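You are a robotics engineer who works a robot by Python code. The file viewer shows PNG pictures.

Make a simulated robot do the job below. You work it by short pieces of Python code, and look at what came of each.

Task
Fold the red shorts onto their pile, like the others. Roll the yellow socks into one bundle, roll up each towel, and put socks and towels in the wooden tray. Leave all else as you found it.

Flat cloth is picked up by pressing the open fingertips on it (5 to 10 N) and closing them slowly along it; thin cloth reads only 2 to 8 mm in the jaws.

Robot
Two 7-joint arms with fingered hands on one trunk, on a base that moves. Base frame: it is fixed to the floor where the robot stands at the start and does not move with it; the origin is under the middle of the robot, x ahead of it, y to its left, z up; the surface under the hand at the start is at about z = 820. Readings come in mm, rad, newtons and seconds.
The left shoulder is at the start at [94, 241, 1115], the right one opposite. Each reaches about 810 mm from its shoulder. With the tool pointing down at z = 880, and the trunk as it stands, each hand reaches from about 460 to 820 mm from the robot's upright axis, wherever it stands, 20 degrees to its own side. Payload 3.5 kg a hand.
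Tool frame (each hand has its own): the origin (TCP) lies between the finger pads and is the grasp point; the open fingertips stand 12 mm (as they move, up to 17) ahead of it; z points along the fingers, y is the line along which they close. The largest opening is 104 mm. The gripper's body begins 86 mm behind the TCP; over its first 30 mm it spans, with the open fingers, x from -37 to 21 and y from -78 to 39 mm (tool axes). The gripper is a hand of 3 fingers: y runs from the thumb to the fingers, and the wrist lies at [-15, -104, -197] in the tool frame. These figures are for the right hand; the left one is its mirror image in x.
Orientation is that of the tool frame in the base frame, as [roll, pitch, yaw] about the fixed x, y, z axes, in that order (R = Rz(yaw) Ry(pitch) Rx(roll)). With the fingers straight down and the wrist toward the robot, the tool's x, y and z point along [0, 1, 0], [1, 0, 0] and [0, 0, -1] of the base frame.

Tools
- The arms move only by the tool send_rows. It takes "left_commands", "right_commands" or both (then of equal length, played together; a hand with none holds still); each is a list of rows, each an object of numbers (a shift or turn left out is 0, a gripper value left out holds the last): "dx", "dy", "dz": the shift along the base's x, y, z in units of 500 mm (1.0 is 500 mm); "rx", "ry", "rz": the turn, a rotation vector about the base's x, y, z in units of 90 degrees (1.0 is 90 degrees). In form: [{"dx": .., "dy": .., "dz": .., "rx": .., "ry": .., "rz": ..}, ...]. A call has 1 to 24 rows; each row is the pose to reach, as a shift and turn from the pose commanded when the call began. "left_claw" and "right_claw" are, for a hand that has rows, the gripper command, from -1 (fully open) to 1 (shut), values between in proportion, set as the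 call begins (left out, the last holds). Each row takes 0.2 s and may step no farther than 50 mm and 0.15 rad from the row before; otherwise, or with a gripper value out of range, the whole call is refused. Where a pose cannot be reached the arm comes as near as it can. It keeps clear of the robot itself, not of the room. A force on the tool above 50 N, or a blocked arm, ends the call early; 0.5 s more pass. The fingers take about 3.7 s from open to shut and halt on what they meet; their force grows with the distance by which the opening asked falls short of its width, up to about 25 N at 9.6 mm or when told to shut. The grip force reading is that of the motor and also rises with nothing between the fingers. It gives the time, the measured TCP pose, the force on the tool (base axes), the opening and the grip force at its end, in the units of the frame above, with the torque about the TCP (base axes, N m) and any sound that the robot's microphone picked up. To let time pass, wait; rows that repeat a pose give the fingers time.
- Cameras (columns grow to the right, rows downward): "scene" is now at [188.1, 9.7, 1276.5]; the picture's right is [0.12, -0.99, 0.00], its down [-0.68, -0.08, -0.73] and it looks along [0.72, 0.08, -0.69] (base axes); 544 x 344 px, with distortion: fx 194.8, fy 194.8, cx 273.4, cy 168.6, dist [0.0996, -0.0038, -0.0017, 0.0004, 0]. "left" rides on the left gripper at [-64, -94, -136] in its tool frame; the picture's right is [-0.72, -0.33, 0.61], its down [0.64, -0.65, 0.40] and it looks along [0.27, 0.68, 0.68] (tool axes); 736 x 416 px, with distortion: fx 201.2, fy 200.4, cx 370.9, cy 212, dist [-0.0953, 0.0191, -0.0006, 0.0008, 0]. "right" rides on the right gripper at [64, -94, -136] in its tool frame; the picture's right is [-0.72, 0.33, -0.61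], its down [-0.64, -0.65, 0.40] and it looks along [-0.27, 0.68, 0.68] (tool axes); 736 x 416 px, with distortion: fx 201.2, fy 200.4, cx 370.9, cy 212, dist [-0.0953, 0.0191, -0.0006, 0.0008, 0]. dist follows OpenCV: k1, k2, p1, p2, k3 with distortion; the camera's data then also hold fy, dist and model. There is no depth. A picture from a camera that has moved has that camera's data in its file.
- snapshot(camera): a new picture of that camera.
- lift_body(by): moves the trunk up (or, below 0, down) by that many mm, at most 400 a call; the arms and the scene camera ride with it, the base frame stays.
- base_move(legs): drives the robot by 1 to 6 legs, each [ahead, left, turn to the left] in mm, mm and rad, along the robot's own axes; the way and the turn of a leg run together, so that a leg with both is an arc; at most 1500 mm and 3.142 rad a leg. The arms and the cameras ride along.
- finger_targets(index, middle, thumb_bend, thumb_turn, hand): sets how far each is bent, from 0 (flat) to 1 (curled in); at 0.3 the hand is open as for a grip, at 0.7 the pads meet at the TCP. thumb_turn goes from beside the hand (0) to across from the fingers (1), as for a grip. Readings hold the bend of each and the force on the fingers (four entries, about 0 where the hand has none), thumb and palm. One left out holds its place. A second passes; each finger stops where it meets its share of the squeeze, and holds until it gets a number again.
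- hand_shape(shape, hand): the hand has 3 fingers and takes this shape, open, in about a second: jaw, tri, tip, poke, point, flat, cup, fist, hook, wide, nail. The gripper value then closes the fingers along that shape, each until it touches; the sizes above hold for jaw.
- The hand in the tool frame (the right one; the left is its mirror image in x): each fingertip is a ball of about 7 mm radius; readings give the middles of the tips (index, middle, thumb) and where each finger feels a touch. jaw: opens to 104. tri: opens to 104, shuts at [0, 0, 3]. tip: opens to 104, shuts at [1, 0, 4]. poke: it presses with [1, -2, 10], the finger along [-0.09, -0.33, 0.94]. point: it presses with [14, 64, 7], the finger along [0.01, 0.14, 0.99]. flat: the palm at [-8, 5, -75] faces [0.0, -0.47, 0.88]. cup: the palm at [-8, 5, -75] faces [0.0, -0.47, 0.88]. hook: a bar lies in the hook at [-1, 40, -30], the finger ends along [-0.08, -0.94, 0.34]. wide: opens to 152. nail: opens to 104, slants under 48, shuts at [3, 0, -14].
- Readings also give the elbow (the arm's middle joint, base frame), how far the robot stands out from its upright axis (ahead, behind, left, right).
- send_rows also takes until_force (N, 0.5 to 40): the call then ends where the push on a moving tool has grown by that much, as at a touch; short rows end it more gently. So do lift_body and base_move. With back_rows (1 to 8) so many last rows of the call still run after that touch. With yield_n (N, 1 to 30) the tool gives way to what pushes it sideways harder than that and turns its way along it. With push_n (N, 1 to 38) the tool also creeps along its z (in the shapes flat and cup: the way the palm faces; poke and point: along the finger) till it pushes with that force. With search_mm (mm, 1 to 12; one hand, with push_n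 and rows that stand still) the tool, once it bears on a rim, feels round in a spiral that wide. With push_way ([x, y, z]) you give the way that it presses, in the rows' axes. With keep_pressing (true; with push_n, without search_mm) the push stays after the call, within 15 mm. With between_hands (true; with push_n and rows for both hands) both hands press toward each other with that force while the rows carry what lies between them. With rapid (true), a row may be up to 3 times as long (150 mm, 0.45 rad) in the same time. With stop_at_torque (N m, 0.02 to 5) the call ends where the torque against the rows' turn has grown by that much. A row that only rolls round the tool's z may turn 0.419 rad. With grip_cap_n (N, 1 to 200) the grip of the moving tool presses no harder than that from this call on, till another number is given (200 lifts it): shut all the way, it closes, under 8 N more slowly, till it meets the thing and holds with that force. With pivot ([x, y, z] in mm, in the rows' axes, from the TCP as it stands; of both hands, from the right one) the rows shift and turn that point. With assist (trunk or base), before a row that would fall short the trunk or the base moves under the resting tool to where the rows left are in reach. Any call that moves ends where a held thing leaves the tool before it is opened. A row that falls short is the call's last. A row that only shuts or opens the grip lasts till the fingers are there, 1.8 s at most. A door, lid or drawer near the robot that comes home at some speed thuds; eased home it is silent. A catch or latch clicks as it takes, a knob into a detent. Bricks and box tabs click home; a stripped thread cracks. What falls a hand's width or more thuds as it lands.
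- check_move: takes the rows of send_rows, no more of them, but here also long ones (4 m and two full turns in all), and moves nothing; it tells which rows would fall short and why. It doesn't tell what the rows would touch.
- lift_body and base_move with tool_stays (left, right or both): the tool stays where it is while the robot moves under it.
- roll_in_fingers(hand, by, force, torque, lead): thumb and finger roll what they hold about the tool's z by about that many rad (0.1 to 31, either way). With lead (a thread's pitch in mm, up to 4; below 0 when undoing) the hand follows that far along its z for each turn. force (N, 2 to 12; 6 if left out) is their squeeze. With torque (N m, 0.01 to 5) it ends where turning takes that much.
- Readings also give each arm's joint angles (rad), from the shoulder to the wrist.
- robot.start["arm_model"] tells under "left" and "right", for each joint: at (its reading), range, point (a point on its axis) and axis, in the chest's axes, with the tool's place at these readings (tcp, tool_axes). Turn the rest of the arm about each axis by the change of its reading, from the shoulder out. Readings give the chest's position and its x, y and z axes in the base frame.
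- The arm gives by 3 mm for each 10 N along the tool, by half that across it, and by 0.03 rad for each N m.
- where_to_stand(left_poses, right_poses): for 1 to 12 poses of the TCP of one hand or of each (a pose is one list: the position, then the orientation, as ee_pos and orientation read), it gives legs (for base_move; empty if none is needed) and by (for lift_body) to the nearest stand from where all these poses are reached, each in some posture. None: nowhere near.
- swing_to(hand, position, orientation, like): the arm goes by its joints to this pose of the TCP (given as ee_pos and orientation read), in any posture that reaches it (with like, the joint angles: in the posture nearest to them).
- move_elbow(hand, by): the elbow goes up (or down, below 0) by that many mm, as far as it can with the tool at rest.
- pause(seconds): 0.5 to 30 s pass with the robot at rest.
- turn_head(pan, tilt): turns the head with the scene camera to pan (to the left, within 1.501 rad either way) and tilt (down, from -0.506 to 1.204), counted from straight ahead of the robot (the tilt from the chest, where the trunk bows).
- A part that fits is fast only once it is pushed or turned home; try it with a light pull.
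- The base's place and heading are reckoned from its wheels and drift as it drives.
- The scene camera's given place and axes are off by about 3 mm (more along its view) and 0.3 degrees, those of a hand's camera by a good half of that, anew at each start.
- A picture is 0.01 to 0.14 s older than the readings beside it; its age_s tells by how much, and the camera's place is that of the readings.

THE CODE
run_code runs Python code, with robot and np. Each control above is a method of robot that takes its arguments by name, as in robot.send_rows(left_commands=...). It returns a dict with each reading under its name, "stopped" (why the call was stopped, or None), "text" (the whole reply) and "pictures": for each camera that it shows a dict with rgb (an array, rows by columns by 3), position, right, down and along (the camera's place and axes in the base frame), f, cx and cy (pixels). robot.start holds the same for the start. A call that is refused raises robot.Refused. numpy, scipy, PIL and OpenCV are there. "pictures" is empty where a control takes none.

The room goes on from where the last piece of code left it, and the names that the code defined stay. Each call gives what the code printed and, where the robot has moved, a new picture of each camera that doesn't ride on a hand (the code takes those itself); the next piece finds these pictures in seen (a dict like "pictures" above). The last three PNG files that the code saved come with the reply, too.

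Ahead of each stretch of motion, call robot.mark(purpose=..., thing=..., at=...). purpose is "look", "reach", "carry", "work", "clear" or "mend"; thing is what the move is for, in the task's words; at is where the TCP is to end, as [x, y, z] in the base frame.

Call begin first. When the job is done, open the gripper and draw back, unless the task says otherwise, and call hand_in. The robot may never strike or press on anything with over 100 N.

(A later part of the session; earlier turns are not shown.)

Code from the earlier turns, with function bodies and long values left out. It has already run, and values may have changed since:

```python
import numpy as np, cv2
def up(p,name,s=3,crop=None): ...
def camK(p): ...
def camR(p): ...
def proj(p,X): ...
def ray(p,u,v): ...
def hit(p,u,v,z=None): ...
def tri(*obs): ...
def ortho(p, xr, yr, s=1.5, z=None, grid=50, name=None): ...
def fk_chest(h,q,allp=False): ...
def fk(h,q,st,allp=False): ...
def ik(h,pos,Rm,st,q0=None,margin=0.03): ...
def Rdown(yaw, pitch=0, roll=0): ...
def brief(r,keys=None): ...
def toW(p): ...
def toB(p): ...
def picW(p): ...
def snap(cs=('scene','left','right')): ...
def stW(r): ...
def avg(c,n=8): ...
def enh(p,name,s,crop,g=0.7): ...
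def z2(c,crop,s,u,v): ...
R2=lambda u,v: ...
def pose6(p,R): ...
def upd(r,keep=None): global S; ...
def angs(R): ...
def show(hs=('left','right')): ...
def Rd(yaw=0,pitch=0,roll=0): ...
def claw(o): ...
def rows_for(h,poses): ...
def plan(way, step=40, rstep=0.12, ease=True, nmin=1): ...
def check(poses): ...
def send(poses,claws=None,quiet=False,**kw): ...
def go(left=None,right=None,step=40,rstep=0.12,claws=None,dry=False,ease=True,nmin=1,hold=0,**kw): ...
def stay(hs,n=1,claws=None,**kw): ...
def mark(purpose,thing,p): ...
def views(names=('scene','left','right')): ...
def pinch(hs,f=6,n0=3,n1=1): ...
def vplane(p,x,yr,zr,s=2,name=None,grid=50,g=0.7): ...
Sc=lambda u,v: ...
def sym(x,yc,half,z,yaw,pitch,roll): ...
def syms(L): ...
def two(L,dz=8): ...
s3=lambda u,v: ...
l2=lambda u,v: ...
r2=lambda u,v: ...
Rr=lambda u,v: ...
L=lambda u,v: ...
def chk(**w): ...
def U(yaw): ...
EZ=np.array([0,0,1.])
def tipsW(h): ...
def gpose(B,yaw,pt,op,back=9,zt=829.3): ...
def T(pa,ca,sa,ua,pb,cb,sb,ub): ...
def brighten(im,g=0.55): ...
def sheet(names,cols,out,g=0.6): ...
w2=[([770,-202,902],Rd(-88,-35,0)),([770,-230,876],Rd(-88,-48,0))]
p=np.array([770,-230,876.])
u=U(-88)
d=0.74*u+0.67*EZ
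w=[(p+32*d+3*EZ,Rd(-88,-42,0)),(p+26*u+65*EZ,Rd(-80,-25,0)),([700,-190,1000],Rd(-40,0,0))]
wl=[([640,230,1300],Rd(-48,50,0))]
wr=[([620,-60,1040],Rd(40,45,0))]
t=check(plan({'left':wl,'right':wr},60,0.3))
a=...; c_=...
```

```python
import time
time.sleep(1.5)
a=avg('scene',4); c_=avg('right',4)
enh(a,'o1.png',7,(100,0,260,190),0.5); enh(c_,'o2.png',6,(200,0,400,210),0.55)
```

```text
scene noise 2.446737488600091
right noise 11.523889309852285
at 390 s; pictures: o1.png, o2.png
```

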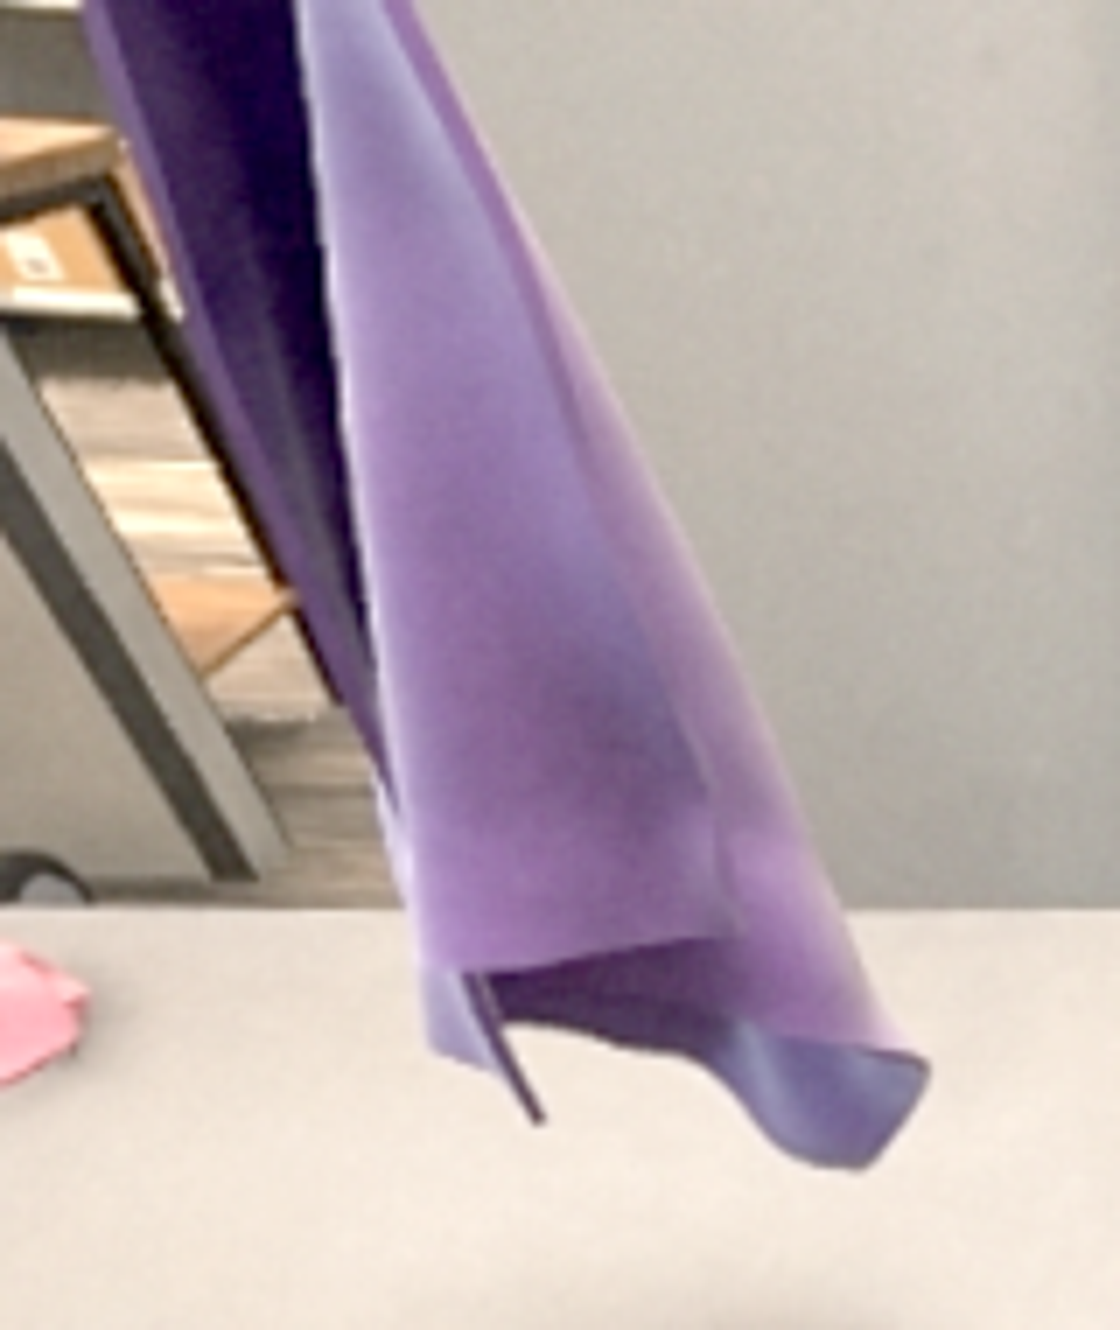

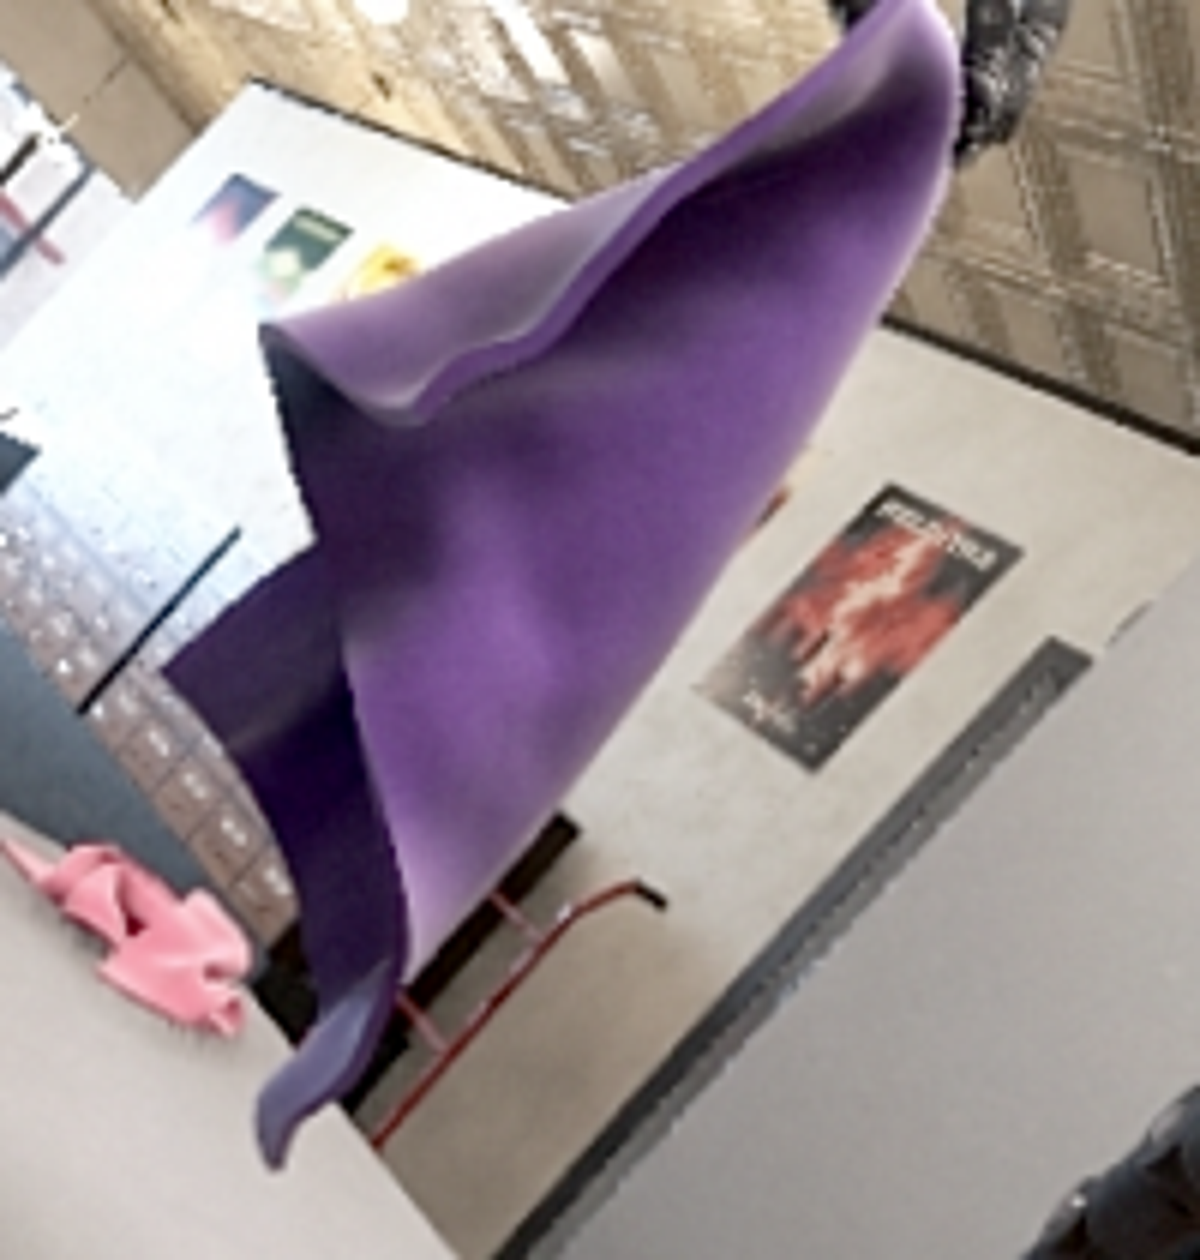

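```python
pts={}
for nm,s_,r_ in (('corner',(740,935),(415,422)),('fold',(422,965),(265,328)),('low',(865,1168),(272,1168)),('other',(540,1122),(162,672))):
    pts[nm],e=T(a,(100,0),7,s_,c_,(200,0),6,r_); print(nm,pts[nm],e)
# hem: intersect right-image hem points with scene hem curve
def match(pa,ca,sa,curve,pb,cb,sb,ub):
    best=None
    cv=np.array(curve,float)
    for i in range(len(cv)-1):
        for t in np.linspace(0,1,21):
            q=cv[i]*(1-t)+cv[i+1]*t
            X,e=T(pa,ca,sa,q,pb,cb,sb,ub)
            if best is None or e[0]<best[1]: best=(X,e[0])
    return best
hem=[(740,935),(718,880),(712,790),(660,670),(600,520),(545,330),(490,190),(400,30)]
for ub in ((460,370),(545,335),(600,270),(690,180),(800,100)):
    print(ub,match(a,(100,0),7,hem,c_,(200,0),6,ub))
```

```text
corner [ 577.   172.2 1117.1] [0.2, 0.2]
fold [ 567.8  233.9 1115. ] [0.5, 0.5]
low [689.9 197.7 945.7] [1.2, 1.2]
other [ 606.5  250.5 1038.4] [0.8, 0.8]
(460, 370) (array([ 577.3,  173.3, 1131.8]), 0.1)
(545, 335) (array([ 584.3,  173.2, 1150.9]), 0.1)
(600, 270) (array([ 584.2,  175.6, 1169.8]), 0.1)
(690, 180) (array([ 585.7,  178.7, 1199.2]), 0.1)
(800, 100) (array([ 590.8,  181. , 1232.6]), 0.1)
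at 390 s; pictures: none, as the robot has not moved
```

```python
Rg=Rd(8,0,82); print(Rg.round(2))
wr=[([590,60,1120],Rd(15,15,60)),([584,135,1146],Rg)]
w2=[([576,198,1138],None)]
t=check(plan({'right':wr+w2},60,0.3)); print(t[:400] if 'short' in t else 'ok')
if 'short' not in t:
    mark('reach','purple towel',w2[-1][0])
    go(right=wr,claws={'right':48},step=25,rstep=0.13)
    a=avg('scene',4); c_=avg('right',4)
    enh(a,'o1.png',6,(100,0,330,190),0.5); enh(c_,'o2.png',3,(100,0,560,416),0.6)
    print(tipsW('right'))
```

```text
[[-0.02  0.99 -0.14]
 [ 0.14  0.14  0.98]
 [ 0.99  0.   -0.14]]
ok
t 393.3 stopped None base [136.83  69.43  -0.  ] chest [ 210.   71. 1122.] {}
  right [ 583.9  134.6 1146.1] ypr [ 8. -0. 82.] F [ 3.8 -2.7  0. ] open 46.6 grip 0.1 ff [0.0, 0.0, 0.1, 0.0, 0.1, 0.0]
  >> right joints allow a turn about the tool's z of: [2.443, -6.283]
scene noise 2.4421151818285454
right noise 5.1525810862597545
[[ 613.58469128  143.60237475 1151.4207767 ]
 [ 614.02225012  141.68382025 1135.33669479]
 [ 551.69225384  134.09499461 1145.50927012]]
at 393 s; pictures: scene, o1.png, o2.png
```

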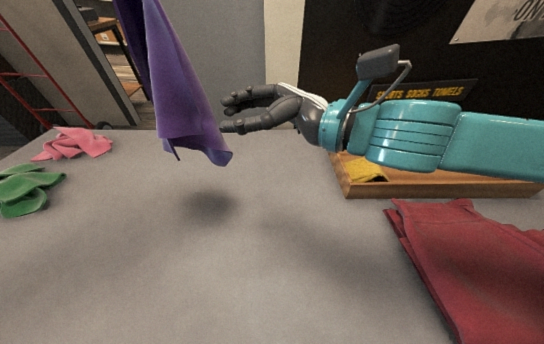

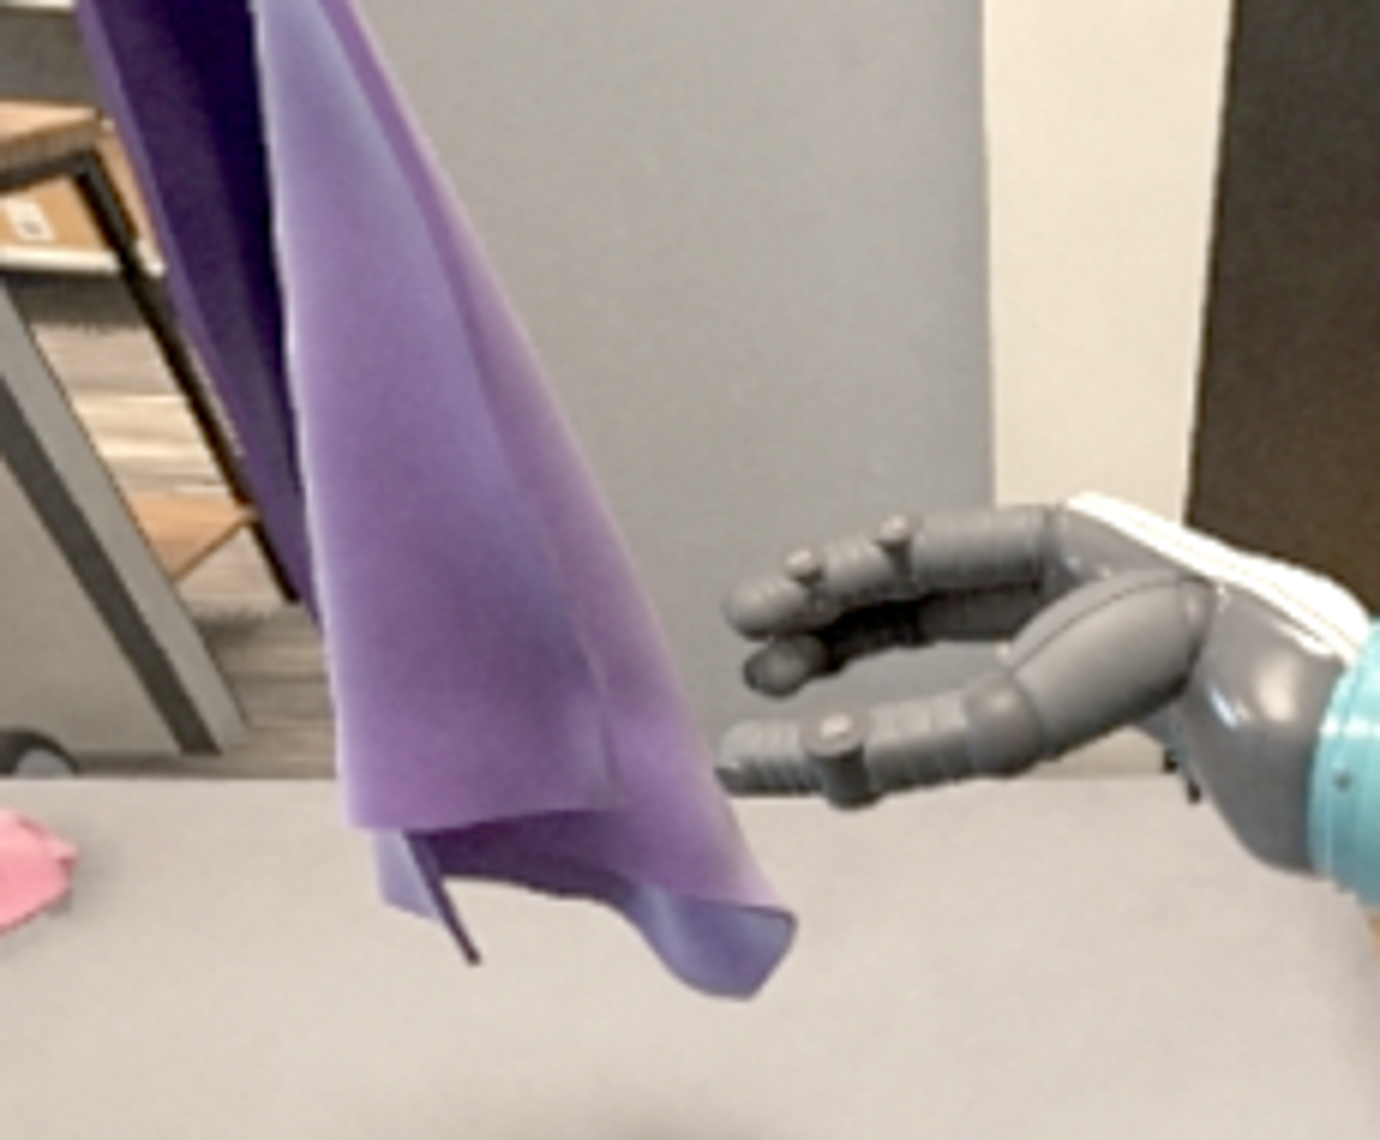

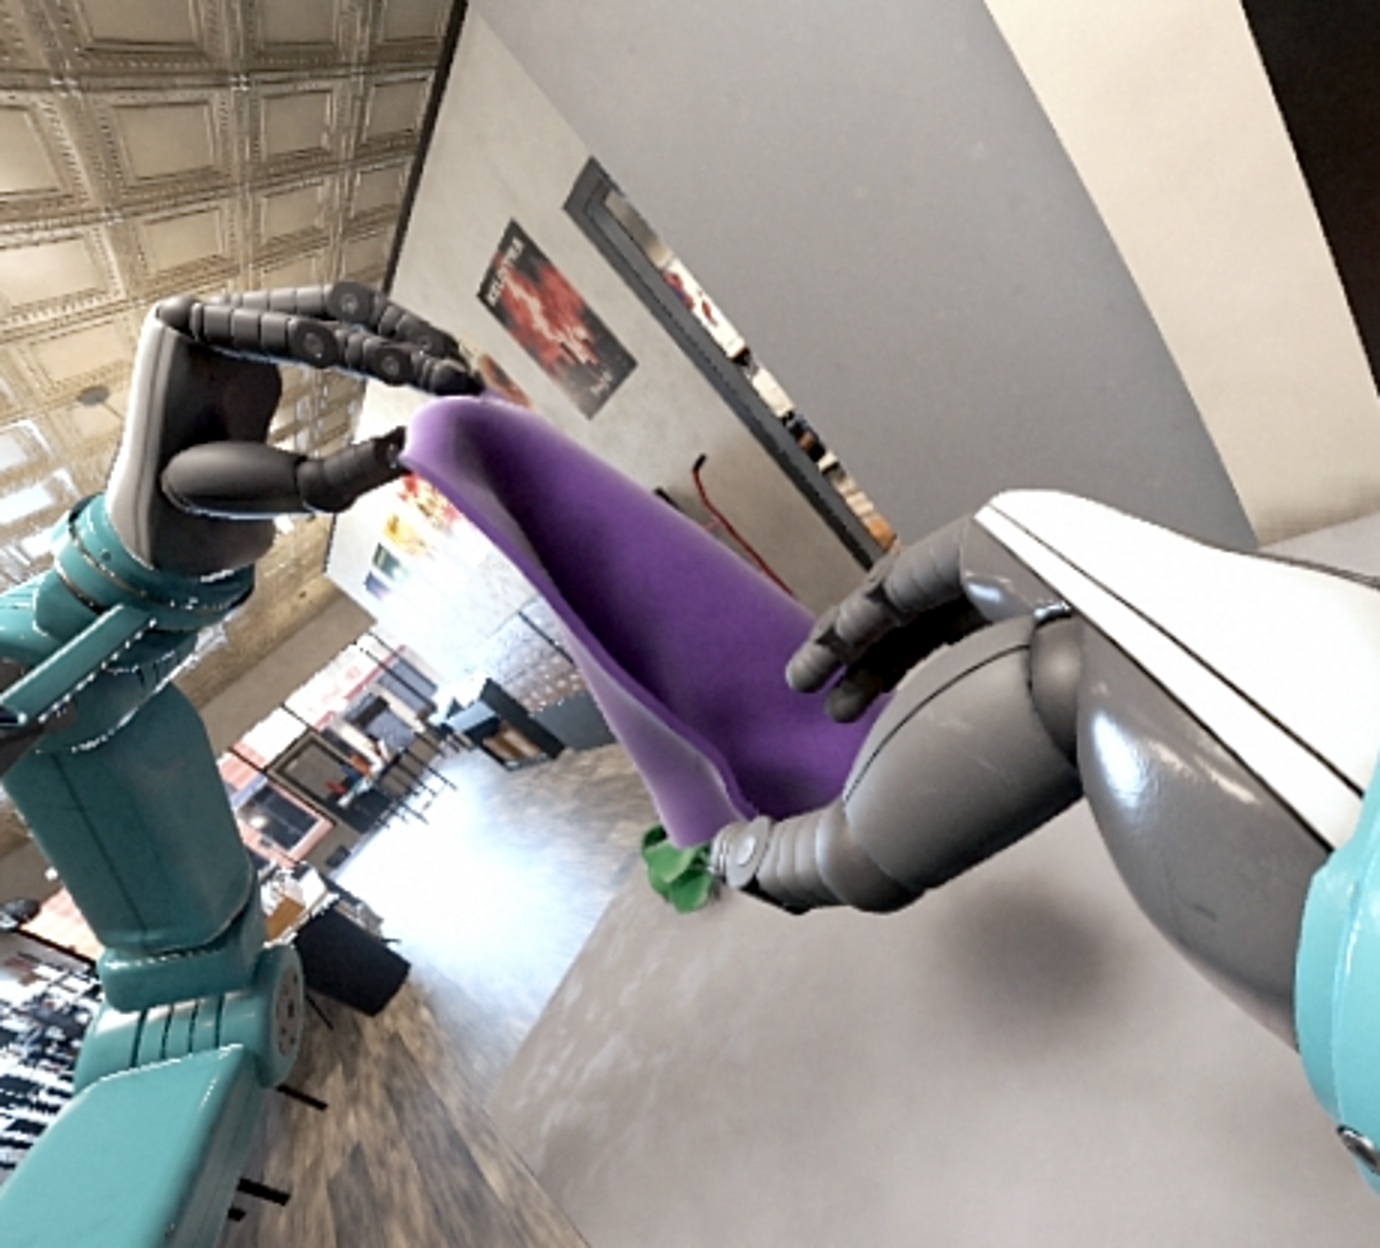

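```python
go(right=[([577,197,1140],None)],step=15,quiet=True)
stay(['right'],1,claws={'right':0})
a=avg('scene',2); c_=avg('right',2)
enh(a,'o1.png',6,(100,0,330,190),0.5); enh(c_,'o2.png',3,(100,0,560,416),0.6)
def hang(x,yc,half,z,yl=-40,pl=20,rl=0,yr=10,pr=10,rr=30):
    return ([x,yc+half,z],Rd(yl,pl,rl)),([x,yc-half,z],Rd(yr,pr,rr))
L,R_=hang(720,100,92,1190,-45,25,0,10,10,35)
t=check(plan({'left':[([680,215,1255],Rd(-47,38,0)),L],'right':[([650,75,1150],Rd(10,5,58)),R_]},60,0.3)); print(t[:400] if 'short' in t else 'ok')
```

```text
t 397.6 stopped None base [136.83  69.43  -0.  ] chest [ 210.   71. 1122.] {}
  right [ 577.   196.6 1139.8] ypr [ 8.  0. 82.] F [ 4.  -2.6  0.1] open 0.0 grip 25.6 ff [0.0, 0.0, 0.1, 0.0, 0.0, 0.1]
  >> right joints allow a turn about the tool's z of: [2.443, -6.283]
scene noise 2.5336315121979025
right noise 4.114139144370123
ok
at 398 s; pictures: scene, o1.png, o2.png
```

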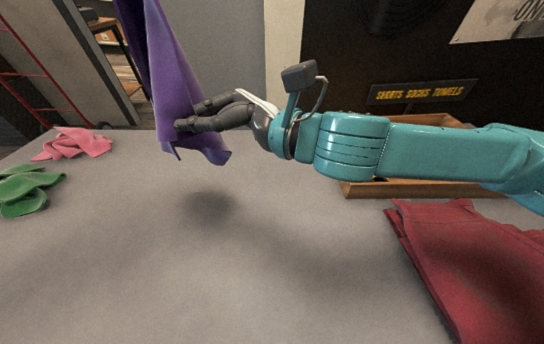

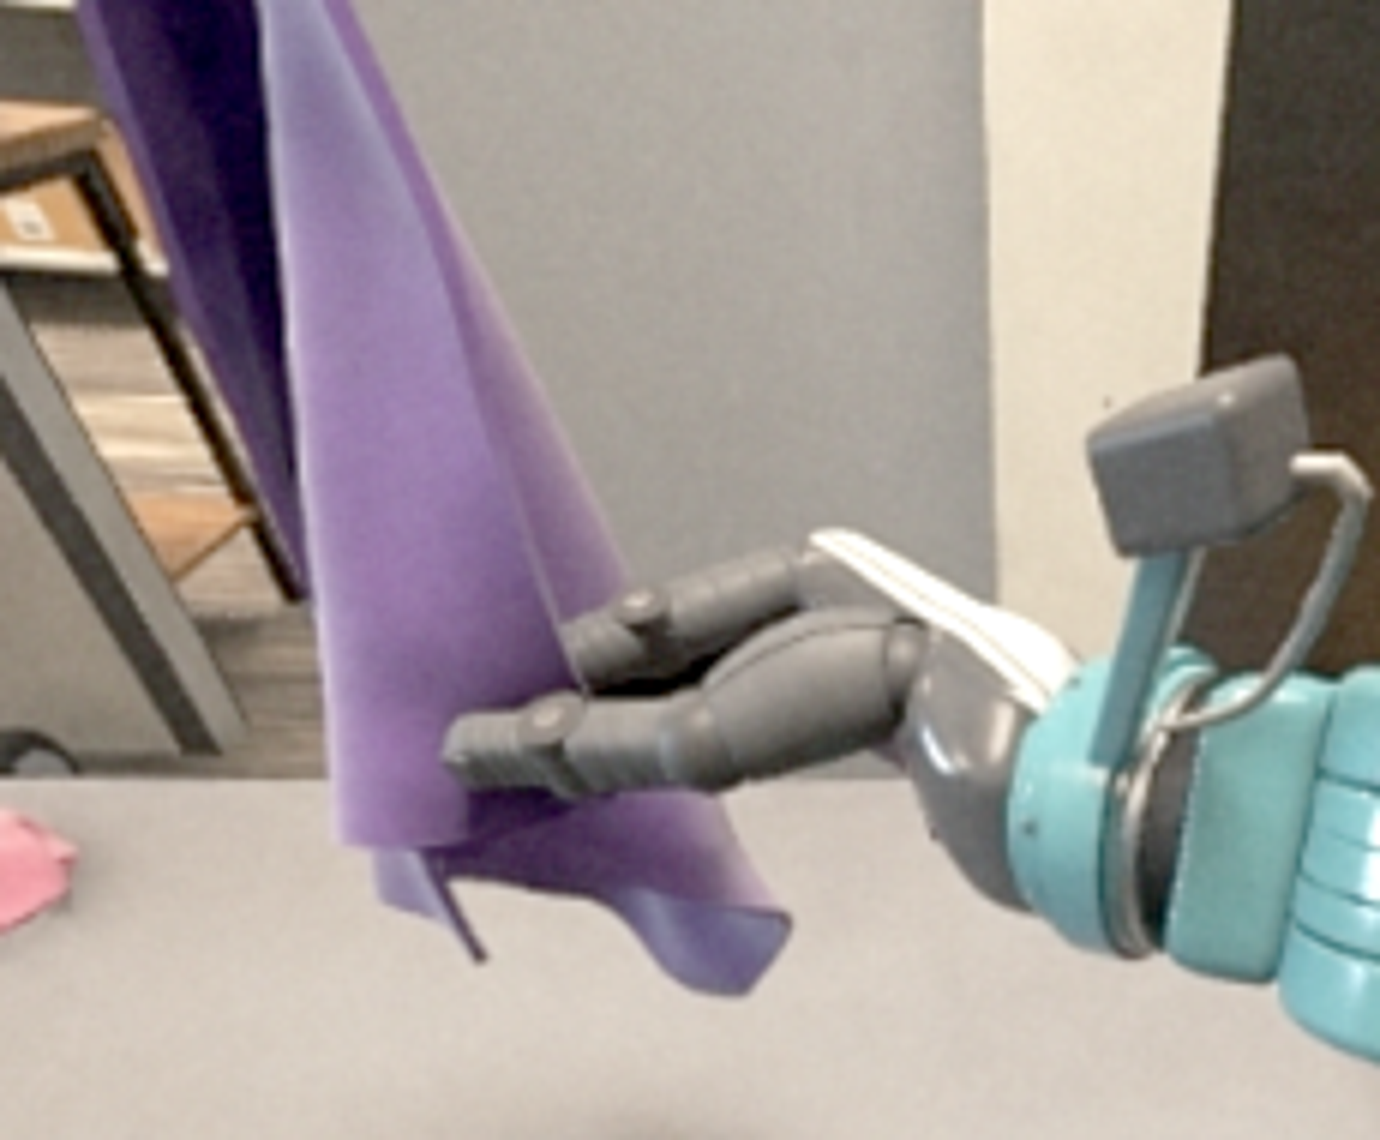

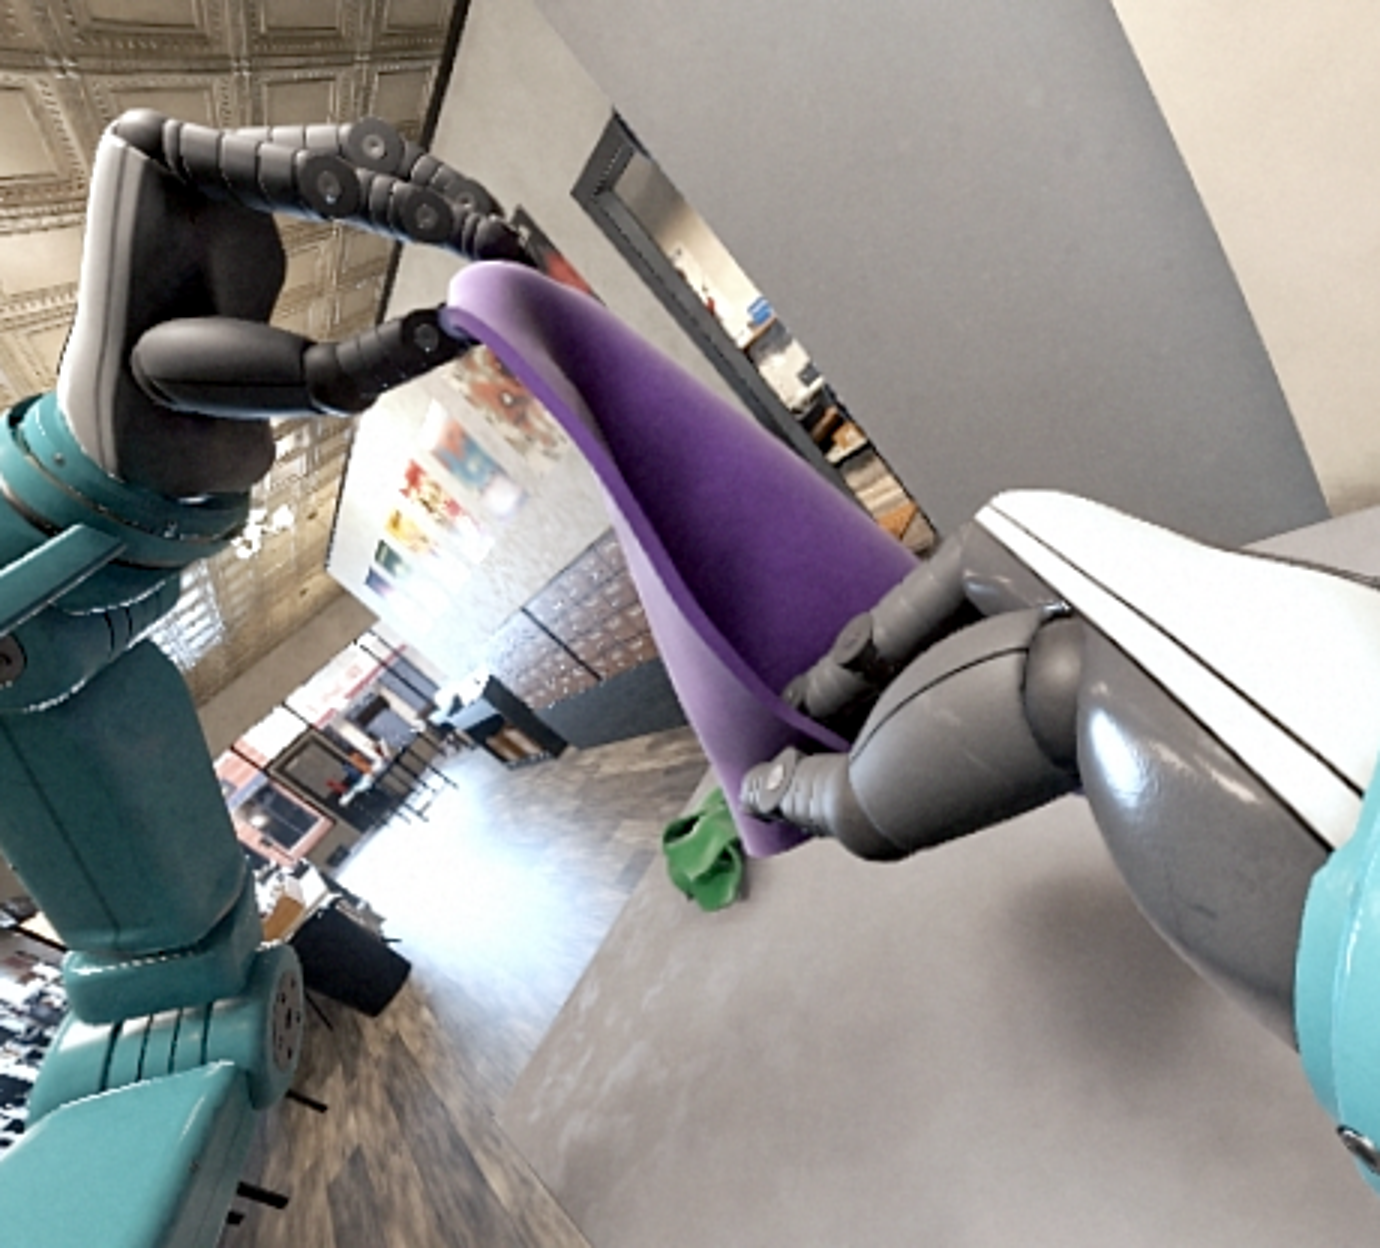

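```python
L,R_=hang(760,100,88,1190,-45,25,0,10,10,35)
wl=[([690,205,1255],Rd(-47,38,0)),L]; wr=[([660,75,1160],Rd(10,5,58)),R_]
t=check(plan({'left':wl,'right':wr},60,0.3)); print(t[:400] if 'short' in t else 'ok')
if 'short' not in t:
    mark('work','purple towel',R_[0])
    go(left=wl,right=wr,step=25)
    time.sleep(1.0)
    views()
```

```text
ok
t 401.3 stopped None base [136.83  69.43  -0.  ] chest [ 210.   71. 1122.] {}
  left [ 759.6  188.  1189.5] ypr [-45.  25.   0.] F [ 1.  -1.2 -0.9] open 0.0 grip 25.2 ff [0.1, 0.0, 0.1, 0.0, 0.1, 0.0]
  right [ 759.6   11.8 1190.1] ypr [10. 10. 35.] F [ 0.6  0.  -0.8] open 0.0 grip 25.2 ff [0.1, 0.0, 0.0, 0.0, 0.0, 0.0]
  >> left joints allow a turn about the tool's z of: [1.047, -2.618]
  >> right joints allow a turn about the tool's z of: [1.571, -1.396]
at 403 s; pictures: scene, o1.png, o2.png, o3.png
```

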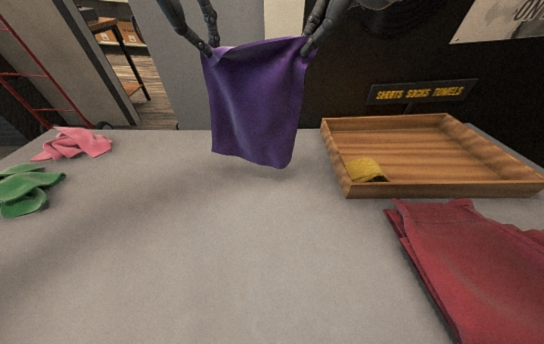

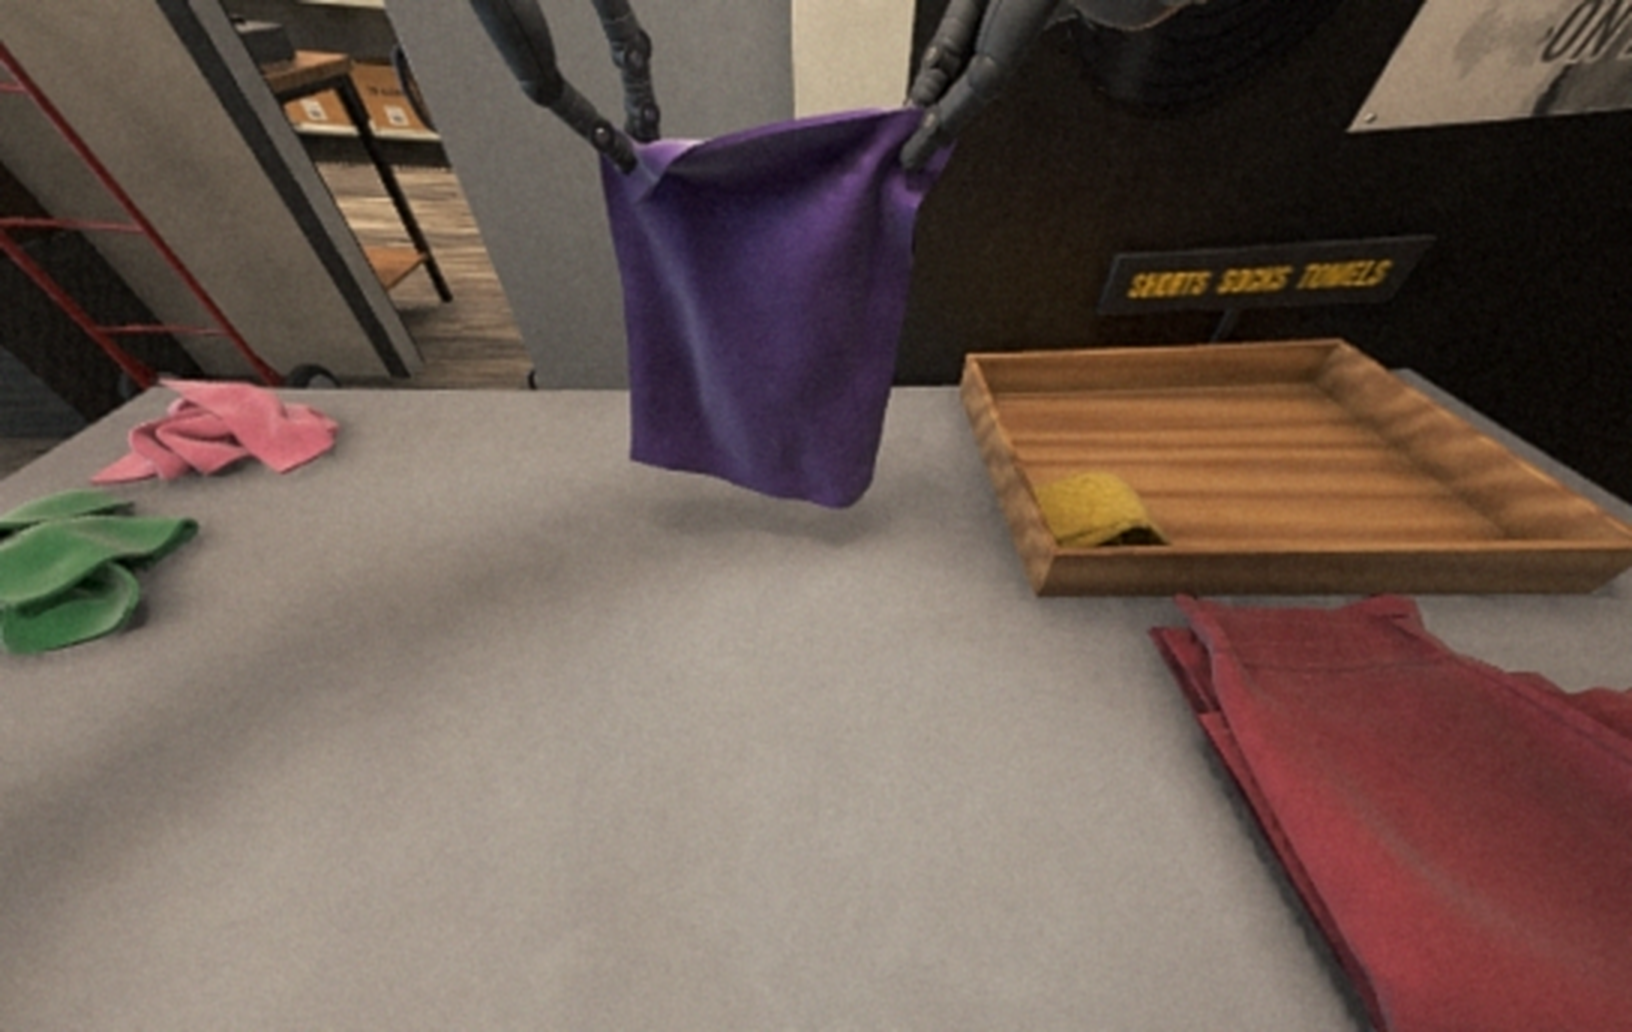

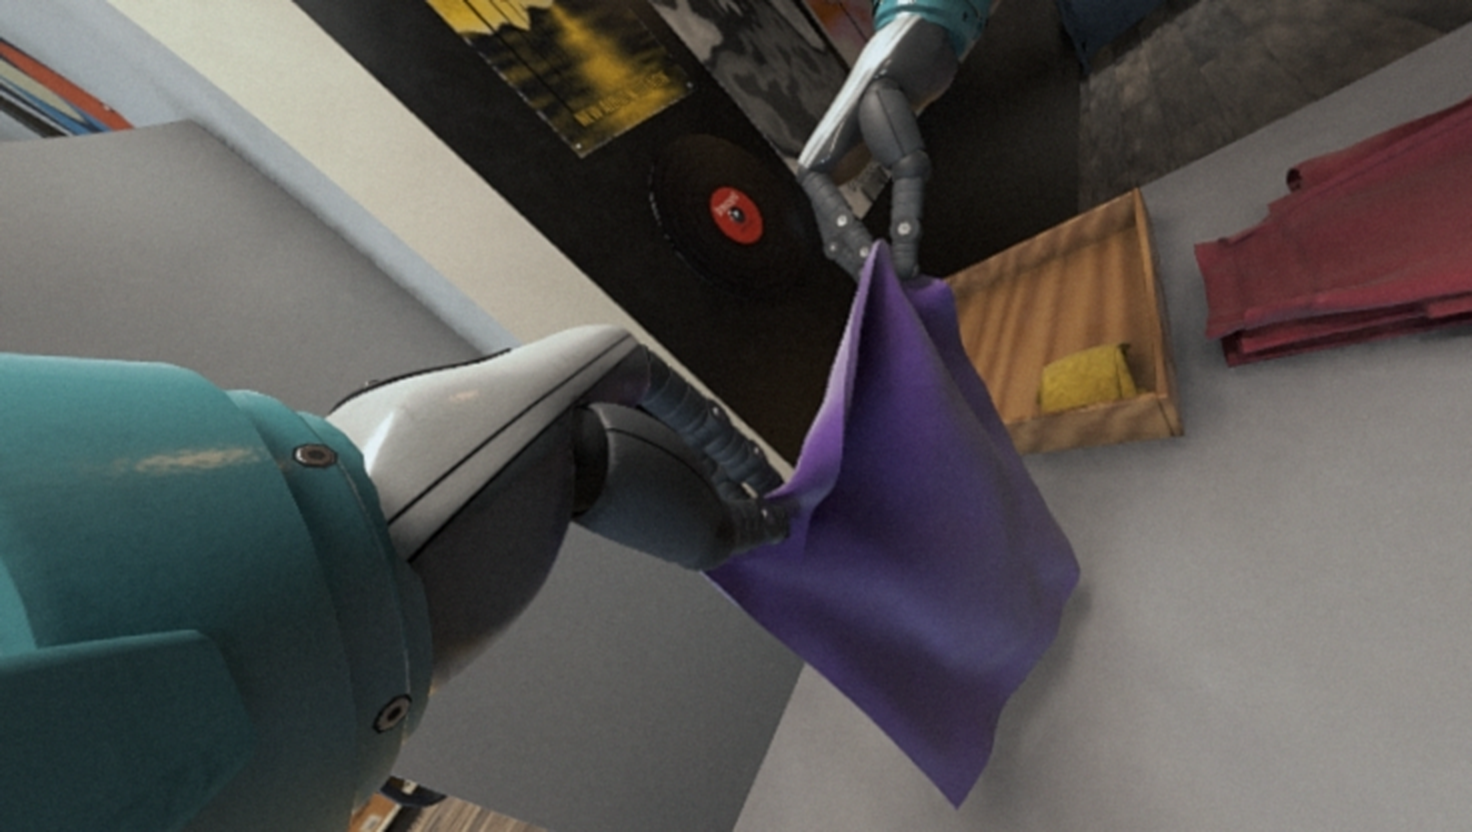

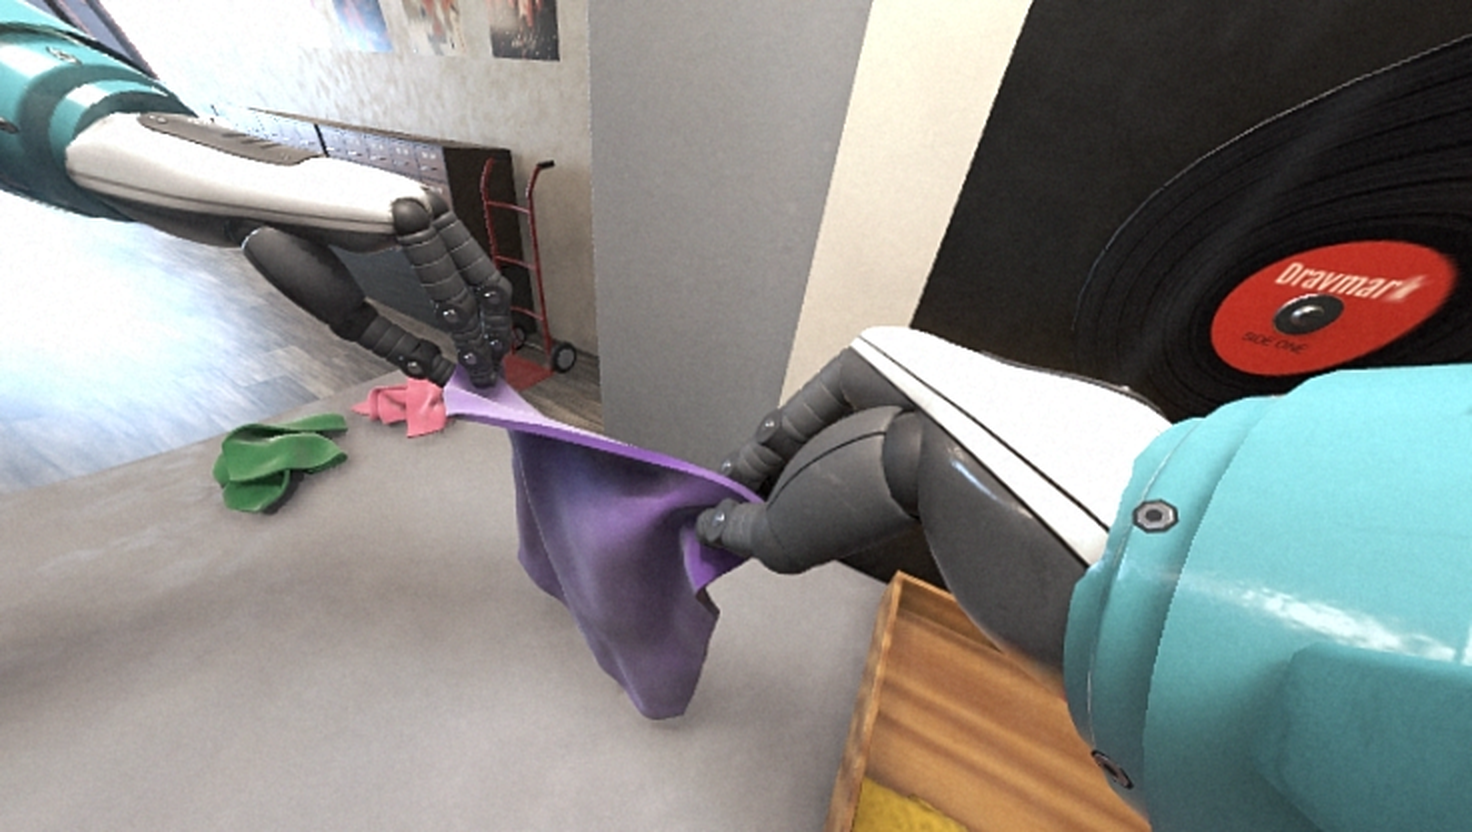

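```python
def two2(rows,yc=100):
    wl=[];wr=[]
    for x,half,z,Rl,Rr in rows:
        wl.append(([x,yc+half,z],Rl)); wr.append(([x,yc-half,z],Rr))
    return dict(left=wl,right=wr)
W_=two2([(825,89,1172,Rd(-42,30,0),Rd(8,25,25)),(822,89,1135,None,None),(720,89,1020,Rd(-38,25,0),Rd(5,28,15)),(640,89,930,Rd(-35,18,0),Rd(5,25,10)),(578,89,872,Rd(-35,5,0),Rd(5,8,8))])
t=check(plan(W_,60,0.3)); print(t[:400] if 'short' in t else 'ok')
if 'short' not in t:
    mark('work','purple towel',[578,11,872])
    go(**W_,step=30)
    views()
```

```text
ok
t 408.0 stopped None base [136.83  69.43  -0.  ] chest [ 210.   71. 1121.] {}
  left [577.7 188.8 872.5] ypr [-35.   5.  -0.] F [ 0.7 -0.6 -0.5] open 0.0 grip 25.2 ff [0.0, 0.1, 0.1, 0.1, 0.0, 0.1]
  right [577.9  11.3 872.4] ypr [5. 8. 8.] F [0.1 0.  0.4] open 0.0 grip 25.0 ff [0.0, 0.1, 0.0, 0.1, 0.1, 0.0]
  >> left joints allow a turn about the tool's z of: [3.84, -1.92]
  >> right joints allow a turn about the tool's z of: [1.222, -1.396]
at 408 s; pictures: scene, o1.png, o2.png, o3.png
```

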